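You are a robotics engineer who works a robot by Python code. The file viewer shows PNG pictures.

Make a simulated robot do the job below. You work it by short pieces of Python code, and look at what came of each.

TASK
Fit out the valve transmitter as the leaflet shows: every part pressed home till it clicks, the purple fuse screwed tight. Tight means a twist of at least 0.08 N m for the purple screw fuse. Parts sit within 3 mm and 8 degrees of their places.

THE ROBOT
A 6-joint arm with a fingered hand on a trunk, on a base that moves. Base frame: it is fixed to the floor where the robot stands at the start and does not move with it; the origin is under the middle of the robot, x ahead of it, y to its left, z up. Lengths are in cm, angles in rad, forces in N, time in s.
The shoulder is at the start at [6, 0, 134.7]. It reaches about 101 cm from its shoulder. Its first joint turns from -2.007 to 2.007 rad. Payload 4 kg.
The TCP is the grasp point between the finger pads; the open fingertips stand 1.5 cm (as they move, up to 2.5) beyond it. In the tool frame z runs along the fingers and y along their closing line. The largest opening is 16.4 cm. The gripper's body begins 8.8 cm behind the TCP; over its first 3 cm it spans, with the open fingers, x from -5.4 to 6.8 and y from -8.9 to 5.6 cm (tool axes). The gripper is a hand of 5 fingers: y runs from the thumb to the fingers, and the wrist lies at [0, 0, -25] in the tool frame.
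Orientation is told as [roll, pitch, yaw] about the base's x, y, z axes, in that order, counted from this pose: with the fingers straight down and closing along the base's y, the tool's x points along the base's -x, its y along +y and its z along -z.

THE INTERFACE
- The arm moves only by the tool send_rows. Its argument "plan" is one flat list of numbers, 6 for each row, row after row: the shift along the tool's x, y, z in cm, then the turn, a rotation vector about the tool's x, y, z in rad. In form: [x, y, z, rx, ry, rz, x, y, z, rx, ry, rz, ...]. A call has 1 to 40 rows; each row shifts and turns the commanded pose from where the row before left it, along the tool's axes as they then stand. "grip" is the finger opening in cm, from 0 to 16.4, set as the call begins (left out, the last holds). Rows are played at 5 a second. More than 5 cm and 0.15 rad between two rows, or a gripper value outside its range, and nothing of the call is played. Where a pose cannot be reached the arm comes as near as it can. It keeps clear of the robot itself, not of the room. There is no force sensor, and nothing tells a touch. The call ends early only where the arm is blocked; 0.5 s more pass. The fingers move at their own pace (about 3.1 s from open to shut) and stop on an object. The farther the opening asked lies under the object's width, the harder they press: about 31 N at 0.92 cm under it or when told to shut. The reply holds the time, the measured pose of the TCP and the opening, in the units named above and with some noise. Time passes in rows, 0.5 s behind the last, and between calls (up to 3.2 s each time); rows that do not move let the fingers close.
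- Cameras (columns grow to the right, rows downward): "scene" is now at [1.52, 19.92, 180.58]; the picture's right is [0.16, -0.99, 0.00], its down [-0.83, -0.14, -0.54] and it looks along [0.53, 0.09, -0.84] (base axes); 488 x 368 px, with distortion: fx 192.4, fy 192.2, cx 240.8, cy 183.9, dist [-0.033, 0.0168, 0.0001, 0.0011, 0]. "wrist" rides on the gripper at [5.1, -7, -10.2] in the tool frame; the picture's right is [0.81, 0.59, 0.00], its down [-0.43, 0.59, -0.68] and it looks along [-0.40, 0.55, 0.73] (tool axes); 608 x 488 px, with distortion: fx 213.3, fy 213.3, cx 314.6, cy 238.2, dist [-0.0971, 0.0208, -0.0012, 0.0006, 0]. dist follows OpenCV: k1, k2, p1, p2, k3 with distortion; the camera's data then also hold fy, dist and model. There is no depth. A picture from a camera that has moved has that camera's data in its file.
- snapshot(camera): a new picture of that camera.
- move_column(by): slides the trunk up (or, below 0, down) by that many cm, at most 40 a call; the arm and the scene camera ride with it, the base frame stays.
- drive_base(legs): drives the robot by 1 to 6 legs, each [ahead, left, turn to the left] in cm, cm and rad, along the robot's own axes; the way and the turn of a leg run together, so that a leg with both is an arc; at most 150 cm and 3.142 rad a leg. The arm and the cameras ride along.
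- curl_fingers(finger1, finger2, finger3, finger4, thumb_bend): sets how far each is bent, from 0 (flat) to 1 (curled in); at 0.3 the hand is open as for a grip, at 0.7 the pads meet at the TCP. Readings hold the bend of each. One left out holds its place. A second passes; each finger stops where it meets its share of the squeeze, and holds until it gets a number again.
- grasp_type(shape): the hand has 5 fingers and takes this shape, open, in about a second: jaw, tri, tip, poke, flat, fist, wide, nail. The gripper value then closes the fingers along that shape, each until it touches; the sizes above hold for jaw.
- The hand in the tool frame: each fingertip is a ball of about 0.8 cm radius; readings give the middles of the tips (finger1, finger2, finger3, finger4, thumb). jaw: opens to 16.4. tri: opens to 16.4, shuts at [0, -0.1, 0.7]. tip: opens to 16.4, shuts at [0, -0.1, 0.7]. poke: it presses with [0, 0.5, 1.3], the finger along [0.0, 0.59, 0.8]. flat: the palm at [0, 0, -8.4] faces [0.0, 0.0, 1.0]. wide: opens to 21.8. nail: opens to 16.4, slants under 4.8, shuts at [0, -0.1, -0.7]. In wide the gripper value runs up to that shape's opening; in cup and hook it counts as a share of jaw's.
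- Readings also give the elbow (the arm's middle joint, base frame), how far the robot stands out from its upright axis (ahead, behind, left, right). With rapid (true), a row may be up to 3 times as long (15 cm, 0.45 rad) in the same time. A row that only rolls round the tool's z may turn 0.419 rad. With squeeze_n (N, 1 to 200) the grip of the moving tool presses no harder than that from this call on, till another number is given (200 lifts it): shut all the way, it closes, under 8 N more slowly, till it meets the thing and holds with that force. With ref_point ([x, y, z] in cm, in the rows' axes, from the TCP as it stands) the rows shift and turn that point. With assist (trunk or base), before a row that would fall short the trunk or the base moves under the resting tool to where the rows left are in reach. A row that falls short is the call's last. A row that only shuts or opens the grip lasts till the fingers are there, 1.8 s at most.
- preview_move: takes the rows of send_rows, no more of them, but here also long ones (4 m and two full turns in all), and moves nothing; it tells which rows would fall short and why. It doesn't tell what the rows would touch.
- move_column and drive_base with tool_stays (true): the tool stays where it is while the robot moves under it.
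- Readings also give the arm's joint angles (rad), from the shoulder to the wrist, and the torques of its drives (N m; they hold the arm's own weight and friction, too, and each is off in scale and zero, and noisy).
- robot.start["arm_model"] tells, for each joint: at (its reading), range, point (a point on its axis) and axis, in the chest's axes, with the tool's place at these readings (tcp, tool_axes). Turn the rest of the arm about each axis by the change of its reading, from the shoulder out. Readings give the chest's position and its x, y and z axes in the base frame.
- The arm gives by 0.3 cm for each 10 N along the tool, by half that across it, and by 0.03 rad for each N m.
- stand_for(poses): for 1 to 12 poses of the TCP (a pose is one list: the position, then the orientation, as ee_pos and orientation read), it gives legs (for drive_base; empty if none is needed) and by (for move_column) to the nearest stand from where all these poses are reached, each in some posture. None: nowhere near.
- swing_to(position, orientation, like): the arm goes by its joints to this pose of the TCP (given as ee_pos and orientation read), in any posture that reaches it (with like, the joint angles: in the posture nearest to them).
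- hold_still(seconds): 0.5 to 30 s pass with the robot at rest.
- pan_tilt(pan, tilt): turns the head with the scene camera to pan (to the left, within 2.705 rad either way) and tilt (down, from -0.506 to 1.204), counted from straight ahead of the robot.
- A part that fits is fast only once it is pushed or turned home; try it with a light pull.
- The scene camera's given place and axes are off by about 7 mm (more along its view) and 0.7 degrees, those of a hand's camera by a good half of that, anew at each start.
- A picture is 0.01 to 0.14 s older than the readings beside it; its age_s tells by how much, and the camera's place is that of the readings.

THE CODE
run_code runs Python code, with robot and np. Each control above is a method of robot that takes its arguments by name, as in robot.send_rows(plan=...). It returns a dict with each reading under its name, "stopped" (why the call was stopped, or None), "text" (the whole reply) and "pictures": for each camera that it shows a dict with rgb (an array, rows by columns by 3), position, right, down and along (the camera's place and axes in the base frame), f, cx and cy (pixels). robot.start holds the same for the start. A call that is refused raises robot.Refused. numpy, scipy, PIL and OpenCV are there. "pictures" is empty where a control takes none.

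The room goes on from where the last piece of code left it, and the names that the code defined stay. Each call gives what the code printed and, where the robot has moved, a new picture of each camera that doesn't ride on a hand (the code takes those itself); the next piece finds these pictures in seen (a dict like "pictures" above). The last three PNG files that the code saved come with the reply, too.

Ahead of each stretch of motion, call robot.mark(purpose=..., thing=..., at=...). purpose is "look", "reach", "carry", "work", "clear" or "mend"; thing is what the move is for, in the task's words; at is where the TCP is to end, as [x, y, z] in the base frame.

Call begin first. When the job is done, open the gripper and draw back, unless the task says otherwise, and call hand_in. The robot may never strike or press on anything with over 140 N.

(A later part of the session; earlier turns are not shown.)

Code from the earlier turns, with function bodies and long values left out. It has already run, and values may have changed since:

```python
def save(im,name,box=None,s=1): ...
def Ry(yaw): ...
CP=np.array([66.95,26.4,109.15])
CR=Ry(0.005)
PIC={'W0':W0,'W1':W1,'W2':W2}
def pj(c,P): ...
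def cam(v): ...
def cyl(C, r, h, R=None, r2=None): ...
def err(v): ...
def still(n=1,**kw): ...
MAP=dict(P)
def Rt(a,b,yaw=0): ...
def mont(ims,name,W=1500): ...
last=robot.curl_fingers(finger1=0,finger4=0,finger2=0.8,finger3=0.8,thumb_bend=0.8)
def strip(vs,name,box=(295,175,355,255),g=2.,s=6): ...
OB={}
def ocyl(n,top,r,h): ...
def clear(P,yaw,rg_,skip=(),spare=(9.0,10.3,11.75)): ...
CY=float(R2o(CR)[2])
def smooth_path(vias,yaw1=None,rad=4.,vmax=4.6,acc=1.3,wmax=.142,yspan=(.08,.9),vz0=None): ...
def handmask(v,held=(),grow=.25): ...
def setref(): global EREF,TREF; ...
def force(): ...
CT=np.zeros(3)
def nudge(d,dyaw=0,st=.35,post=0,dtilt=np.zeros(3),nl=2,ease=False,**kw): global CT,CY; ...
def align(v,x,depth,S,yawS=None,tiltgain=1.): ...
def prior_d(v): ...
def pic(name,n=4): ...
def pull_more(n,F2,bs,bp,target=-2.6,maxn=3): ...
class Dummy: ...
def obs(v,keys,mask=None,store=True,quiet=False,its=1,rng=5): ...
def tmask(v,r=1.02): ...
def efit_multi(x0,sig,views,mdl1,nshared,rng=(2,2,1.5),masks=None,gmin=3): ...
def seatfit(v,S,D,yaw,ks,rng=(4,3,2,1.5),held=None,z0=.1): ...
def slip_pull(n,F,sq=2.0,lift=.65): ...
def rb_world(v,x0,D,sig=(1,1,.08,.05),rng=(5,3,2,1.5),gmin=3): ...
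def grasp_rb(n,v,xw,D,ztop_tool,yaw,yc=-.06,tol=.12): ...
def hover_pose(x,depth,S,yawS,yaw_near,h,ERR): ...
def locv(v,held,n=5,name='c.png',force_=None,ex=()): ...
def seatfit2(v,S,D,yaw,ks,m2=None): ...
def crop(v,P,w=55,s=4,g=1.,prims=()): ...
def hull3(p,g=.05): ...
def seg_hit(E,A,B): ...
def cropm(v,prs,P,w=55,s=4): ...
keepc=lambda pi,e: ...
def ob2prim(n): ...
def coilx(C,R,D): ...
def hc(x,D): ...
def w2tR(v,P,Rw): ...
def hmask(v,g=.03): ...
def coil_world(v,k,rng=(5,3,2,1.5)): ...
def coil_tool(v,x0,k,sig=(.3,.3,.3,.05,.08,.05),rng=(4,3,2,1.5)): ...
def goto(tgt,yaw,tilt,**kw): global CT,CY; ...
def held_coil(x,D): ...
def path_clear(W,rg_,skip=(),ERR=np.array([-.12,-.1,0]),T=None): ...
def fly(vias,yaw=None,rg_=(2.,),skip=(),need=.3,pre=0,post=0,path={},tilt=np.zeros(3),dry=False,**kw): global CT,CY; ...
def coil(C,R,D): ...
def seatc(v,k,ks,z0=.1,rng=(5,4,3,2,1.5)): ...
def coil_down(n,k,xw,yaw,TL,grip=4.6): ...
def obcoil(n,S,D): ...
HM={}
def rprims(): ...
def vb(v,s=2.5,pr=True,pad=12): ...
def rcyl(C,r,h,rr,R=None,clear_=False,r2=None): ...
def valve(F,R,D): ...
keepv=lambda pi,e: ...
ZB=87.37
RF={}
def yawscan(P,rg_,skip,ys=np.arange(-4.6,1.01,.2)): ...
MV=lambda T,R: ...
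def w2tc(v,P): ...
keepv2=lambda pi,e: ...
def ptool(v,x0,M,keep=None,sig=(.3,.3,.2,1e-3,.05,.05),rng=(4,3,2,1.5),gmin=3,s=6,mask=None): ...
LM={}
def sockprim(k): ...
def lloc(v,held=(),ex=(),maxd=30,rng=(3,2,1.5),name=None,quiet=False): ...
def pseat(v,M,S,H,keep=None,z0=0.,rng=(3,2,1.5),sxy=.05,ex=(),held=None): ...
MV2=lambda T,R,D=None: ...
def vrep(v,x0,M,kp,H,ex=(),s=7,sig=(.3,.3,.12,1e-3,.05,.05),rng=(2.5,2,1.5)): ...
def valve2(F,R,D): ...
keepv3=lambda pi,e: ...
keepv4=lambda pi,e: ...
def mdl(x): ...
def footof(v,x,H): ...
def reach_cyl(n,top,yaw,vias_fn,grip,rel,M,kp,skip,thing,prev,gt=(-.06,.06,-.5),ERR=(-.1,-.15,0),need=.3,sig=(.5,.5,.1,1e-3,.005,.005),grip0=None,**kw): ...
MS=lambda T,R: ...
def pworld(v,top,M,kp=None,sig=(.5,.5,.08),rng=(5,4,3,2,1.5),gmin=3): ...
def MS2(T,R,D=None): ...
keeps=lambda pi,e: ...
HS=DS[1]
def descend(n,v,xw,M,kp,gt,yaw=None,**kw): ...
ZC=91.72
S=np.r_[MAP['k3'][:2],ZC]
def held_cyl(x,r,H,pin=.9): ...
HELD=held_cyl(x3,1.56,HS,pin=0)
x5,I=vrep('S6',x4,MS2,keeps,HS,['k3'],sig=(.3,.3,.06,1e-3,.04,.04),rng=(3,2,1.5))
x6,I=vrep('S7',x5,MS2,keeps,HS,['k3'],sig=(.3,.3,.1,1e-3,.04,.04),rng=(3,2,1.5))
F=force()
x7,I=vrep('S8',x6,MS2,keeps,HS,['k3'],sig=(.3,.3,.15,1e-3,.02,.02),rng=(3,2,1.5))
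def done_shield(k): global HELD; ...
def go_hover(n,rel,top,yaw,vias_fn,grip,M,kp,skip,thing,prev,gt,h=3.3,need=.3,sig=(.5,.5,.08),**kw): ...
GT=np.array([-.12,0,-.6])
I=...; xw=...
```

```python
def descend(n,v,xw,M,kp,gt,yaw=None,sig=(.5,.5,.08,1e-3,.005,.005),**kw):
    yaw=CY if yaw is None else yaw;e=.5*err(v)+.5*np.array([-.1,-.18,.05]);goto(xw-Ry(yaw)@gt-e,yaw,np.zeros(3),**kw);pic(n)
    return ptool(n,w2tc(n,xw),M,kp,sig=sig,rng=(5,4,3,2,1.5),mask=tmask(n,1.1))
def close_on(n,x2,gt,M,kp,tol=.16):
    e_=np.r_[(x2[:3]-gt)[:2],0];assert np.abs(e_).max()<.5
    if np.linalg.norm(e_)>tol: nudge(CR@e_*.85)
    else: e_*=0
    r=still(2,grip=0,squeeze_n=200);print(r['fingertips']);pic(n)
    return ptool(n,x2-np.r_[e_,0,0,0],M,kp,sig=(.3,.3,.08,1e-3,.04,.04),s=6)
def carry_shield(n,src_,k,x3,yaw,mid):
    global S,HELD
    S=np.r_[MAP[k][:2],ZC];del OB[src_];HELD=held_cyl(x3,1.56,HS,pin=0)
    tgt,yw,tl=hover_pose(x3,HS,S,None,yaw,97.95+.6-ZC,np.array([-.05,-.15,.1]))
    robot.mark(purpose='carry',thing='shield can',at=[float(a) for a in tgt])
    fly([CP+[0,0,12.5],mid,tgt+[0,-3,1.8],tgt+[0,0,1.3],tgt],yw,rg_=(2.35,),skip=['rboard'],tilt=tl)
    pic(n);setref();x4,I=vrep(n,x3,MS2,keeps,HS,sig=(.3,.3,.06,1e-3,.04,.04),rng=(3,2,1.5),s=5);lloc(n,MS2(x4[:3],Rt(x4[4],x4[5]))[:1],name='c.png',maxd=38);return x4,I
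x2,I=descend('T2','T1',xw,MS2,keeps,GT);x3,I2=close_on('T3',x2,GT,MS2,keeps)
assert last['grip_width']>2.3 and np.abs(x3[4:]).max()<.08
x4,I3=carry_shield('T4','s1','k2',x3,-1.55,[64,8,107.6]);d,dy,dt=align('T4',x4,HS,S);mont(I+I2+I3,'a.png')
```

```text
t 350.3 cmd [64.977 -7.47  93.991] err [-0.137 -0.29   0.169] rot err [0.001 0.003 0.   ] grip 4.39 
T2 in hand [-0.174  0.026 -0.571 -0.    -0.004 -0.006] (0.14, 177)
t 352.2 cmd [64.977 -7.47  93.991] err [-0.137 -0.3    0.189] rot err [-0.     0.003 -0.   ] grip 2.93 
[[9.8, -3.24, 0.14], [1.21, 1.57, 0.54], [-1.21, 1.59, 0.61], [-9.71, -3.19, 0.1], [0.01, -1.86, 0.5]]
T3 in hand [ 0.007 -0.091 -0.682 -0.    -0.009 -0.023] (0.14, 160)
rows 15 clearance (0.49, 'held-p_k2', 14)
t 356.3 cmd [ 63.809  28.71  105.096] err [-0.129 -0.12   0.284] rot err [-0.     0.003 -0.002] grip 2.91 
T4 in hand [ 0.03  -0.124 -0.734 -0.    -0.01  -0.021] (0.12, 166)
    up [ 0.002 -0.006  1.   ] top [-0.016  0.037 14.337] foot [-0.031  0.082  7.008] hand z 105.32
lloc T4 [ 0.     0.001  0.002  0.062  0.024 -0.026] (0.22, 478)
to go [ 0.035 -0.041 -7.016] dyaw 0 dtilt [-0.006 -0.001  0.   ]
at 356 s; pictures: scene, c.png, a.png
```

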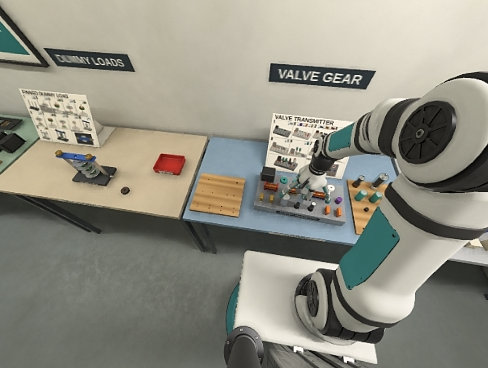

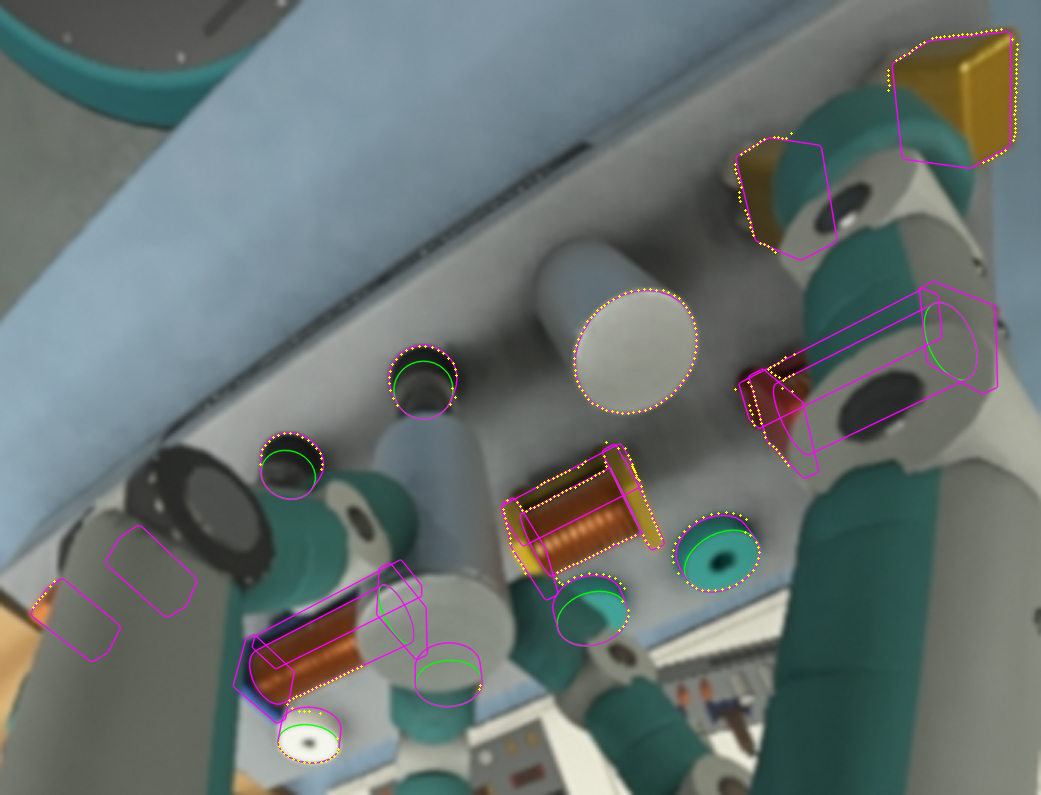

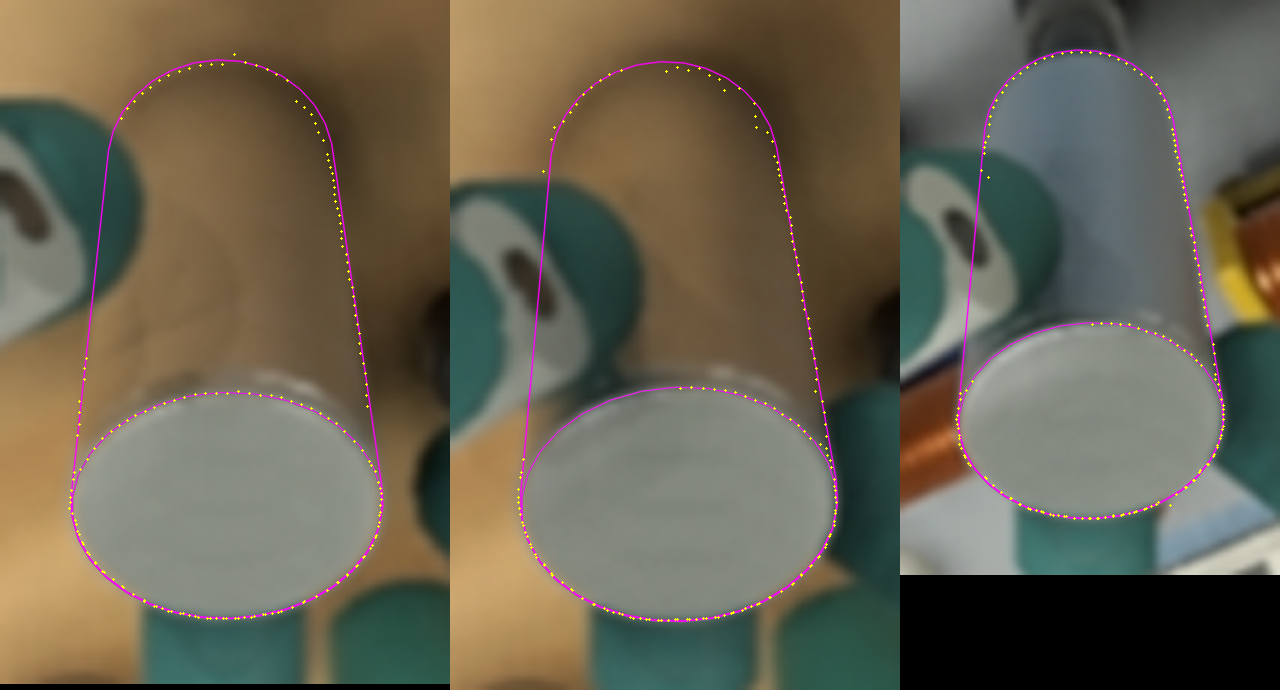

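```python
def seat_shield(n,k,x4,d,dt):
    robot.mark(purpose='work',thing='shield can',at=[float(a) for a in CP+d])
    goto(CP+d+[0,.08,.15],CY,CT+dt) if False else nudge(d+[0,.08,.15],0,dtilt=dt,st=.7,ease=True,nl=1)
    F=force();pic(n+'5');x5,I=vrep(n+'5',x4,MS2,keeps,HS,[k],sig=(.3,.3,.1,1e-3,.04,.04),rng=(3,2,1.5),s=5);top,ft=footof(n+'5',x5,HS)
    if not(ft[2]<.3 and np.abs(ft[:2]).max()<.2): return x5,I,None
    nudge(np.r_[-top[:2]*.7+[-.03,0],-max(ft[2],0)-1.12+.042*max(F[2],0)],st=.27,post=1);F=force();pic(n+'6');x6,I2=vrep(n+'6',x5+[0,0,-.1,0,0,0],MS2,keeps,HS,[k],sig=(.3,.3,.15,1e-3,.02,.02),rng=(3,2,1.5),s=5)
    return x6,I+I2,F
def pull_check(n,F,x,M,kp,H,k,sq=2.0,lift=.7):
    slip_pull(n,F,sq=sq,lift=lift)
    xa,I1=vrep(n+'a',x,M,kp,H,[k],sig=(.3,.3,.2,1e-3,.02,.02),rng=(3,2,1.5),s=5);xb,I2=vrep(n+'b',xa+[0,0,.25,0,0,0],M,kp,H,[k],sig=(.15,.15,.3,1e-3,.02,.02),rng=(5,4,3,2,1.5),s=5);return I1+I2
x6,I,F=seat_shield('T','k2',x4,d,dt)
if F is not None and F[2]>19: I+=pull_check('T7',F,x6,MS2,keeps,HS,'k2')
mont(I,'a.png',1700)
```

```text
t 358.9 cmd [63.844 28.75  98.229] err [-0.134 -0.12   0.241] rot err [-0.002  0.002 -0.001] grip 2.92 
  force on hand [ 0.4 -1.3  1. ] lag [-0.005  0.001 -0.044] tq [-0.87, -14.95, -0.53, -5.13, 0.29, 0.0, 0.25]
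T5 in hand [ 0.051 -0.129 -0.781 -0.    -0.007 -0.027] (0.13, 163)
    up [0.006 0.009 1.   ] top [0.02  0.125 7.432] foot [-0.026  0.057  0.104] hand z 98.37
t 360.1 cmd [63.801 28.662 97.049] err [-0.161 -0.132  1.061] rot err [-0.004 -0.005 -0.   ] grip 3.13 
  force on hand [-1.2  0.6 27.5] lag [-0.032 -0.012  0.777] tq [0.03, -5.06, -0.22, -0.12, 0.03, -0.45, 0.21]
T6 in hand [ 0.073 -0.171 -0.964  0.    -0.005 -0.025] (0.13, 178)
    up [0.001 0.006 1.   ] top [0.017 0.048 7.334] foot [0.008 0.004 0.006] hand z 98.09
t 361.8 cmd [63.801 28.662 97.948] err [-0.201 -0.182  0.112] rot err [-0.001  0.001 -0.002] grip 2.81 
  force on hand [1.9 0.2 3.2] lag [-0.072 -0.062 -0.172] tq [-0.5, -14.17, 0.15, -3.48, 0.09, 0.31, 0.3]
t 363.1 cmd [63.801 28.662 98.648] err [-0.121 -0.022 -0.008] rot err [-0.001  0.003 -0.002] grip 2.86 
  force on hand [ 1.2 -0.5 -1.4] lag [ 0.008  0.098 -0.292] tq [-0.47, -15.89, -0.58, -5.12, 0.22, 0.18, 0.27]
[[10.55, -3.47, -0.42], [1.26, 1.88, 0.68], [-1.36, 1.71, 0.69], [-10.61, -3.46, -0.54], [-0.07, -2.3, 0.6]]
T7a in hand [ 0.128 -0.176 -1.031  0.    -0.013 -0.023] (0.13, 179)
    up [-0.004  0.005  1.   ] top [-0.011  0.055  7.337] foot [0.02  0.018 0.008] hand z 98.02
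T7b in hand [ 0.125 -0.15  -0.509  0.    -0.013 -0.025] (0.14, 167)
    up [-0.004  0.005  1.   ] top [-0.02   0.057  7.344] foot [0.011 0.022 0.015] hand z 98.55
at 363 s; pictures: scene, a.png
```

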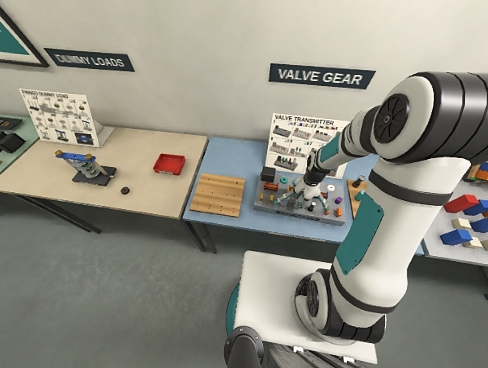

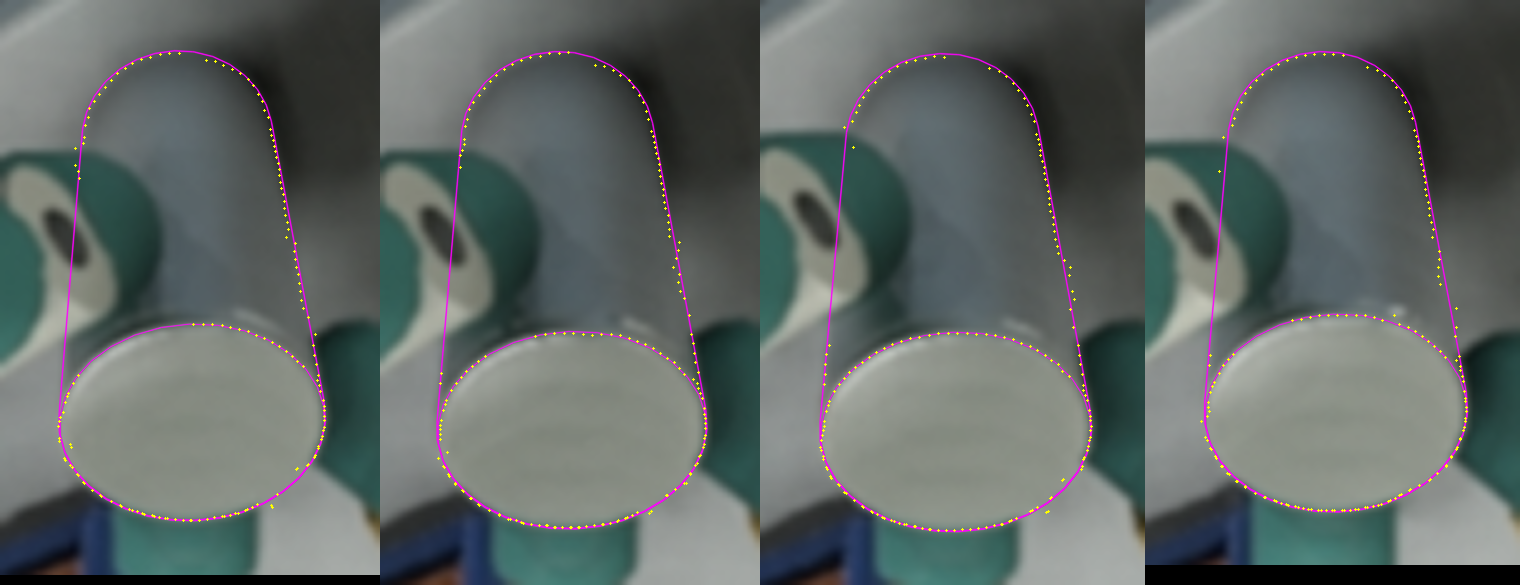

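```python
done_shield('k2');GT=np.array([-.05,-.04,-.6])
xw,I=go_hover('U1','T8',RF['s3'][:3],-1.5,lambda Ph:[CP+[0,0,4],[68,5,102.5],Ph+[-.5,1.5,2.8],Ph],4.3,MS2,keeps,['p_k2'],'shield can','shield can',GT)
mont(I,'a.png');save(PIC['U1']['rgb'],'b.png',None,2)
```

```text
t 364.7 cmd [63.801 28.662 98.648] err [-0.151 -0.162  0.102] rot err [-0.001  0.003 -0.002] grip 4.3 
rows 16 clearance (1.47, 'p_k1', 0)
t 369.1 cmd [ 74.346 -16.667  97.382] err [-0.226  0.007  0.058] rot err [0.002 0.006 0.001] grip 4.36 
U1 world [ 74.384 -16.923  94.698] moved [ 0.154 -0.053  0.015] (0.16, 131)
at 369 s; pictures: scene, a.png, b.png
```

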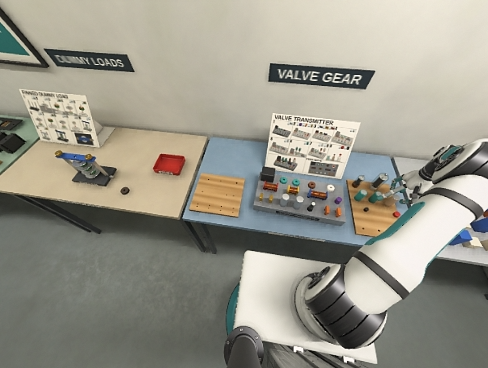

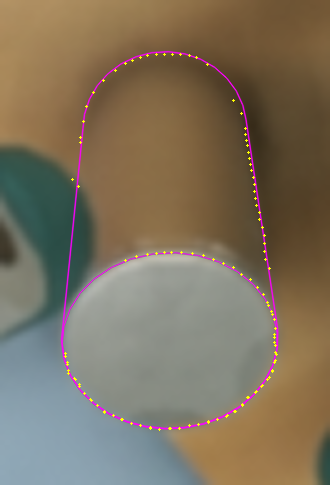

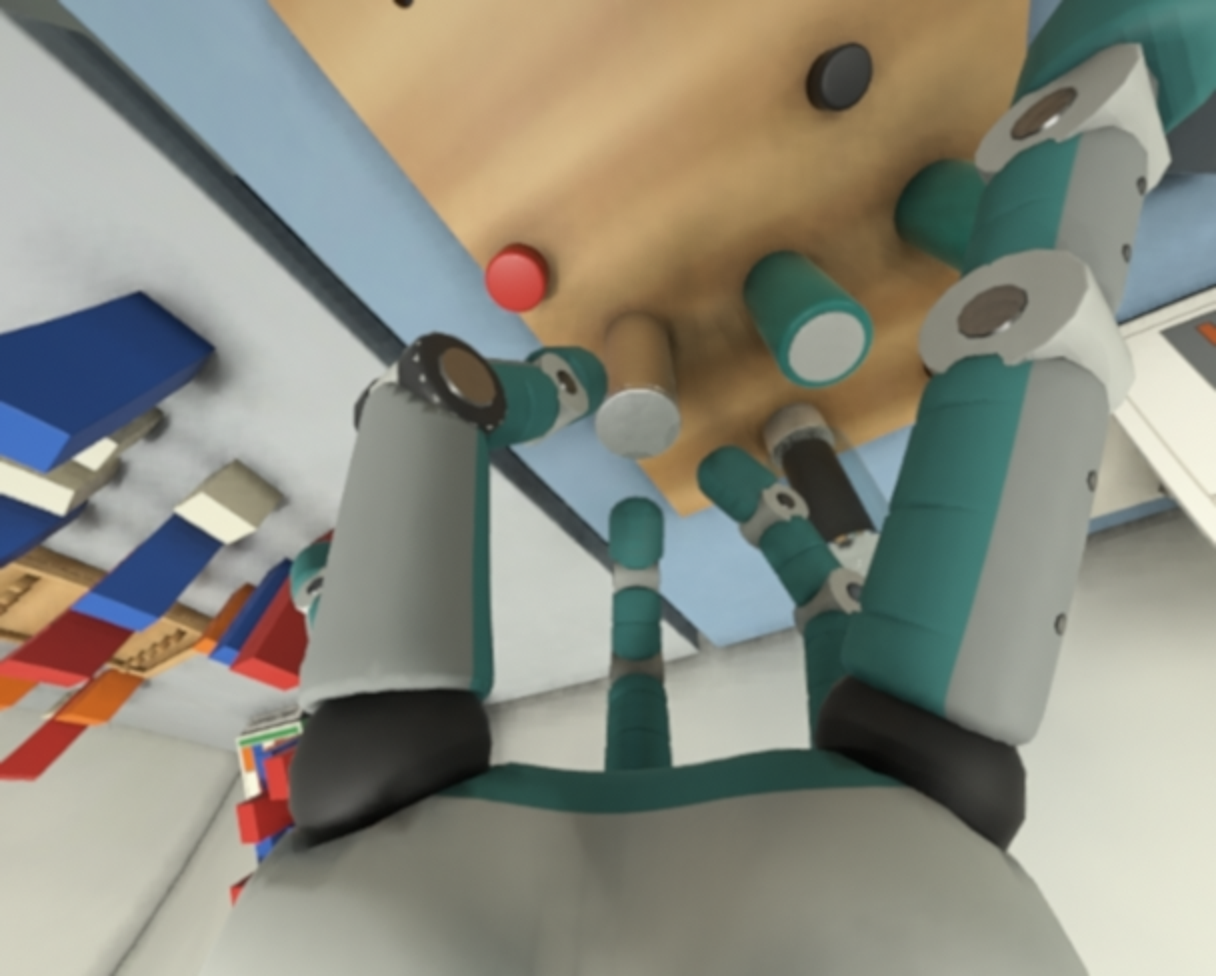

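```python
print(clear(xw-[0,0,.6],CY,(2.35,3.0),skip=['s3','rboard']))
x2,I=descend('U2','U1',xw,MS2,keeps,GT);x3,I2=close_on('U3',x2,GT,MS2,keeps)
assert last['grip_width']>2.3 and np.abs(x3[4:]).max()<.08
x4,I3=carry_shield('U4','s3','k1',x3,-1.5,[68.5,0,107.3]);d,dy,dt=align('U4',x4,HS,S);mont(I+I2+I3,'a.png')
```

```text
(2.04, 'c2')
t 370.6 cmd [ 74.582 -16.739  94.054] err [-0.182 -0.141  0.106] rot err [0.002 0.006 0.001] grip 4.36 
U2 in hand [-0.092 -0.138 -0.512  0.    -0.006 -0.008] (0.17, 171)
t 372.1 cmd [ 74.582 -16.739  94.054] err [-0.182 -0.141  0.096] rot err [0.002 0.006 0.001] grip 2.91 
[[10.51, -3.35, -0.38], [1.16, 1.67, 0.61], [-1.22, 1.87, 0.62], [-10.57, -3.47, -0.53], [-0.03, -1.96, 0.61]]
U3 in hand [-0.04  -0.011 -0.623 -0.     0.006 -0.012] (0.12, 159)
rows 16 clearance (0.49, 'held-p_k1', 15)
t 376.5 cmd [ 63.451  22.589 105.156] err [-0.001 -0.079 -0.056] rot err [-0.004  0.004 -0.001] grip 2.86 
U4 in hand [ 0.055 -0.069 -0.647  0.    -0.012 -0.032] (0.15, 173)
    up [-0.019  0.02   1.   ] top [ 0.029  0.118 13.995] foot [ 0.168 -0.03   6.67 ] hand z 105.07
lloc U4 [-0.001 -0.001  0.004  0.059  0.028 -0.072] (0.28, 558)
to go [-0.038 -0.103 -6.686] dyaw 0 dtilt [ 0.02  0.02 -0.  ]
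at 376 s; pictures: scene, c.png, a.png
```

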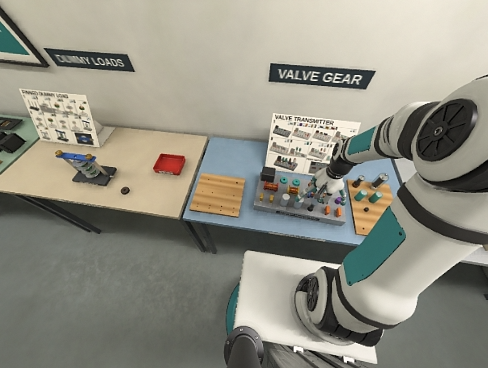

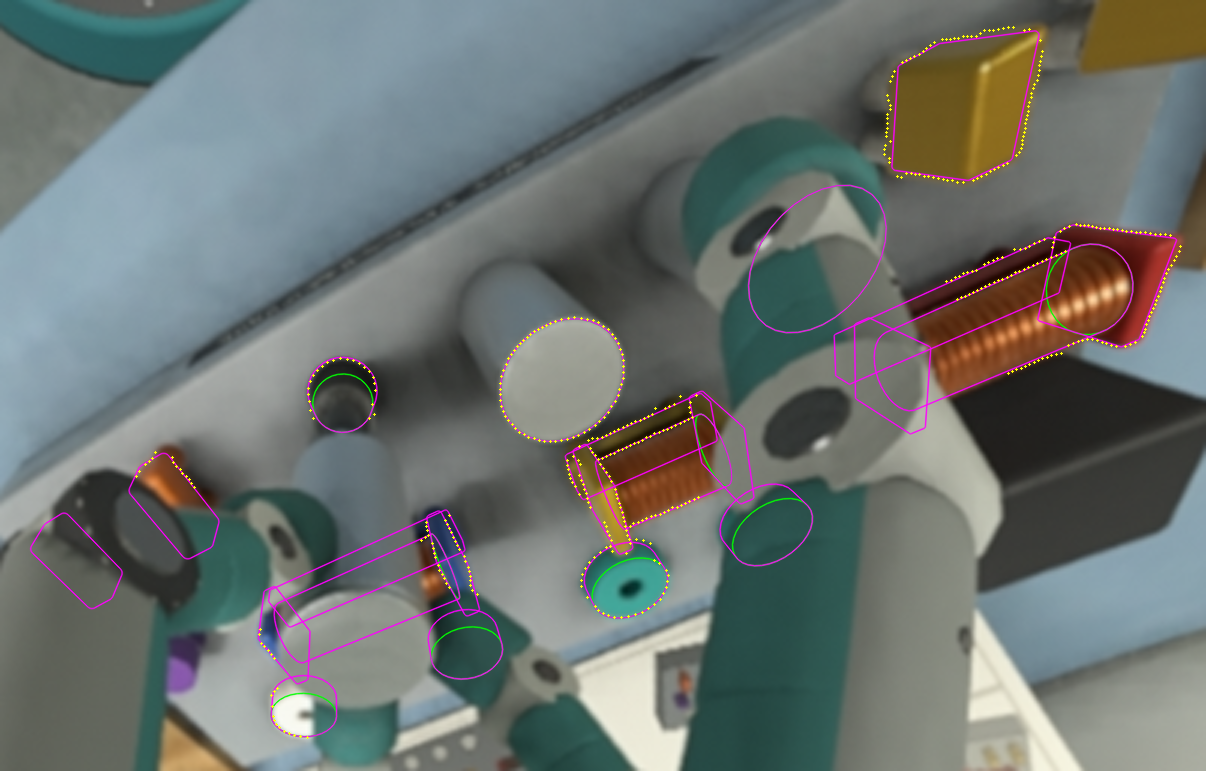

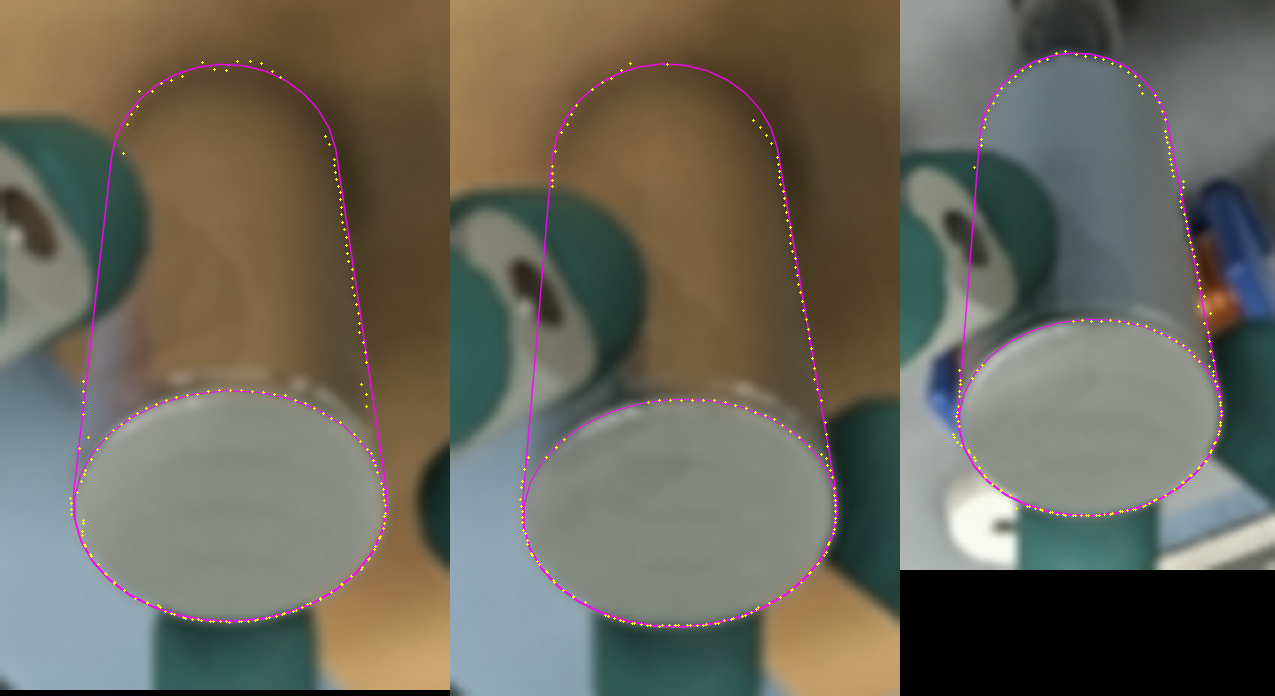

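```python
x6,I,F=seat_shield('U','k1',x4,d+[0,-.04,0],dt)
if F is not None and F[2]>19: I+=pull_check('U7',F,x6,MS2,keeps,HS,'k1')
mont(I,'a.png',1700)
```

```text
t 379.2 cmd [63.413 22.525 98.62 ] err [-0.093 -0.175  0.04 ] rot err [-0.001  0.002  0.002] grip 2.82 
  force on hand [ 0.8 -0.7 -0.8] lag [-0.092 -0.097  0.096] tq [-0.36, -15.22, -0.2, -4.81, 0.05, 0.04, 0.28]
U5 in hand [ 0.031 -0.067 -0.662  0.    -0.013 -0.032] (0.13, 168)
    up [-0.    -0.004  1.   ] top [-0.062 -0.011  7.602] foot [-0.061  0.019  0.273] hand z 98.66
t 380.7 cmd [63.426 22.533 97.227] err [-0.066 -0.143  0.973] rot err [-0.    -0.004  0.   ] grip 2.97 
  force on hand [-3.  -1.8 22.2] lag [-0.065 -0.065  1.029] tq [-0.2, -7.52, -0.16, -1.57, 0.27, -0.96, 0.29]
U6 in hand [ 0.062 -0.086 -0.89   0.    -0.01  -0.041] (0.11, 176)
    up [-0.003  0.007  1.   ] top [-0.047  0.034  7.389] foot [-0.029 -0.017  0.061] hand z 98.22
t 382.2 cmd [63.426 22.533 97.914] err [-0.006 -0.153  0.326] rot err [-0.     0.001  0.001] grip 2.92 
  force on hand [-1.5 -1.5  3.4] lag [-0.005 -0.075  0.383] tq [-0.44, -13.84, -0.26, -5.23, 0.21, -0.47, 0.32]
t 383.5 cmd [63.426 22.533 98.614] err [-0.006 -0.123 -0.064] rot err [-0.     0.001  0.001] grip 2.77 
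  force on hand [ 0.4 -1.4 -4.8] lag [-0.005 -0.045 -0.007] tq [-1.05, -16.25, -0.44, -6.19, 0.1, 0.05, 0.32]
[[10.42, -3.39, -0.5], [1.39, 1.85, 0.7], [-1.36, 1.87, 0.64], [-10.44, -3.43, -0.41], [0.04, -2.17, 0.62]]
U7a in hand [ 0.046 -0.13  -0.981  0.    -0.014 -0.043] (0.12, 183)
    up [-0.005  0.007  1.   ] top [-0.045  0.032  7.38 ] foot [-0.012 -0.018  0.052] hand z 98.12
U7b in hand [ 0.025 -0.132 -0.6    0.    -0.015 -0.043] (0.13, 166)
    up [-0.005  0.006  1.   ] top [-0.044  0.023  7.379] foot [-0.01  -0.018  0.051] hand z 98.5
at 384 s; pictures: scene, a.png
```

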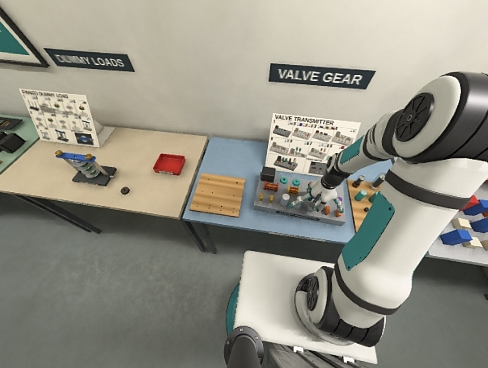

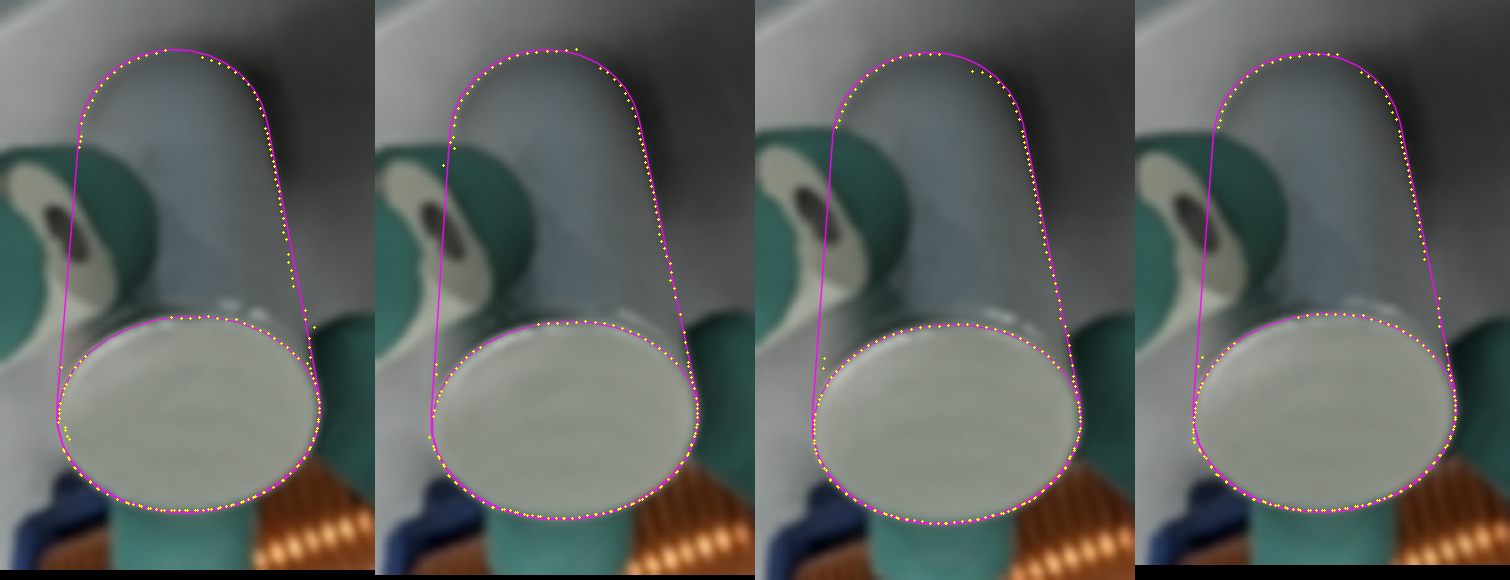

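```python
done_shield('k1')
def MT(T,R,D=None):
    r,H,rr,rt,dz=DT if D is None else D;return [rcyl(T,r,H,rr,R),cyl(np.array(T)+R[:,2]*dz,rt,.001,R)+(0,1)]
Is=[]
vs_=['U1','U2','T1','S2','F11'];x,e,I=efit3(lambda x:MT([x[0],x[1],x[2]],np.eye(3),[x[3],x[2]-ZB,x[4],x[5],.02]),[*RF['c2'][:3],1.63,.2,1.3],[.3,.3,.1,.05,.1,.2],[cam(v) for v in vs_],masks=[hmask(v) for v in vs_],rng=(4,3,2,1.5),keep=keeps,vs=.1,s=4);print(x,e);Is+=I;RF['c2'][:3]=x[:3];DT=[x[3],x[2]-ZB,x[4],x[5],.02]
vs_=['T1','S2','F24','O5'];x,e,I=efit3(lambda x:MT([x[0],x[1],x[2]],np.eye(3)),RF['c1'][:3],[.3,.3,.05],[cam(v) for v in vs_],masks=[hmask(v) for v in vs_],rng=(4,3,2,1.5),keep=keeps,vs=.1,s=3);print(x,e);Is+=I;RF['c1'][:3]=x[:3]
mont(Is,'a.png')
def views_of(P,maxd=40,sep=1.0):
    L=[];seenp=[]
    for v in PIC:
        if 'r' not in PIC[v]: continue
        c=cam(v);dd=P-c['position'];n=np.linalg.norm(dd)
        if n<maxd and dd@c['along']>.4*n:
            uv=pj(c,P)[0]
            if 10<uv[0]<600 and 10<uv[1]<370:
                if v not in HM: HM[v]=handmask(v,grow=0)
                if HM[v][int(uv[1]),int(uv[0])] and not any(np.linalg.norm(c['position']-q)<sep for q in seenp): L.append((v,round(n)));seenp.append(c['position'])
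    return L
for k,P in[('bv',[83.7,-3.1,89]),('bvtop',[83.7,-3.1,94.5]),('wv',[84,-11.8,89]),('wvtop',[84,-11.8,97.5]),('rc',[68.6,-19.3,88])]: print(k,views_of(np.array(P),45))
```

```text
[ 75.495 -10.019  93.685   1.654   0.245   1.293] (0.18, 543)
[75.511 -2.958 93.59 ] (0.26, 648)
bv [('F17', 32), ('F24', 26), ('O5', 32), ('O6', 31), ('P5', 33), ('B8', 39), ('X5', 45), ('T1', 32), ('T3', 30), ('U6', 45)]
bvtop [('F17', 29), ('F24', 23), ('O5', 29), ('B7a', 37), ('X3', 44), ('X4', 43), ('U5', 43)]
wv [('F27', 38), ('P5', 41), ('S1', 33), ('S2', 31), ('S3', 29), ('T1', 34), ('T2', 32), ('U1', 25), ('U2', 23)]
wvtop [('S2', 27), ('T1', 30), ('U1', 20)]
rc [('F11', 35), ('F12', 40), ('F26', 36), ('U1', 21), ('U2', 17)]
at 384 s; pictures: a.png
```

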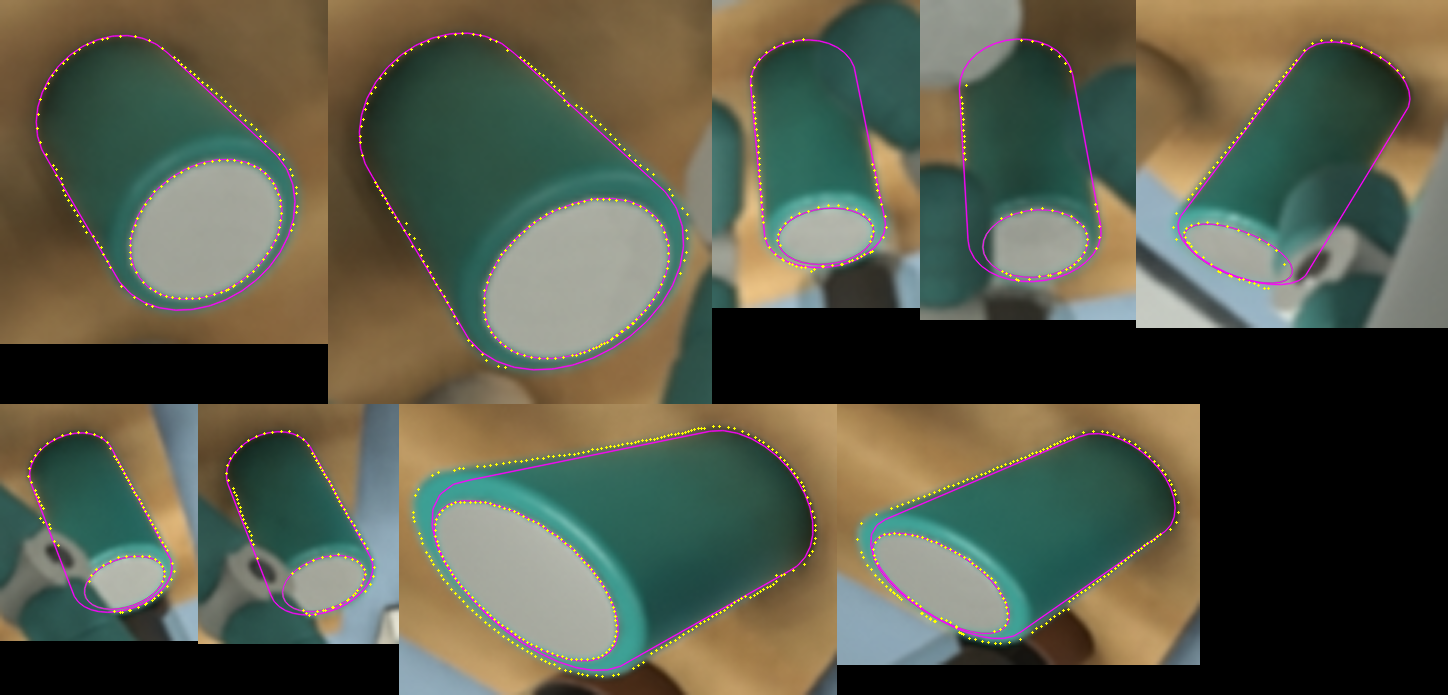

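```python
mont([crop(v,np.array([83.7,-3.1,91.5]),w=w,s=s,g=1.1) for v,w,s in[('F17',45,8),('F24',72,5),('B8',40,9),('O5',60,6)]],'a.png',1500)
mont([crop(v,np.array([84,-11.8,93]),w=w,s=s,g=1.1) for v,w,s in[('T1',52,7),('S2',52,7),('U1',72,5),('F27',52,7)]],'b.png',1500)
mont([crop('U1',np.array([68.6,-19.3,88]),w=28,s=10),crop('U2',np.array([68.6,-19.3,88]),w=28,s=10),crop('T1',np.array([68.6,-19.3,88]),w=20,s=14),crop('U1',RF['bc'][:3],w=28,s=10),crop('X1',RF['bc'][:3],w=28,s=10)],'c.png',1700)
```

```text
at 384 s; pictures: a.png, b.png, c.png
```

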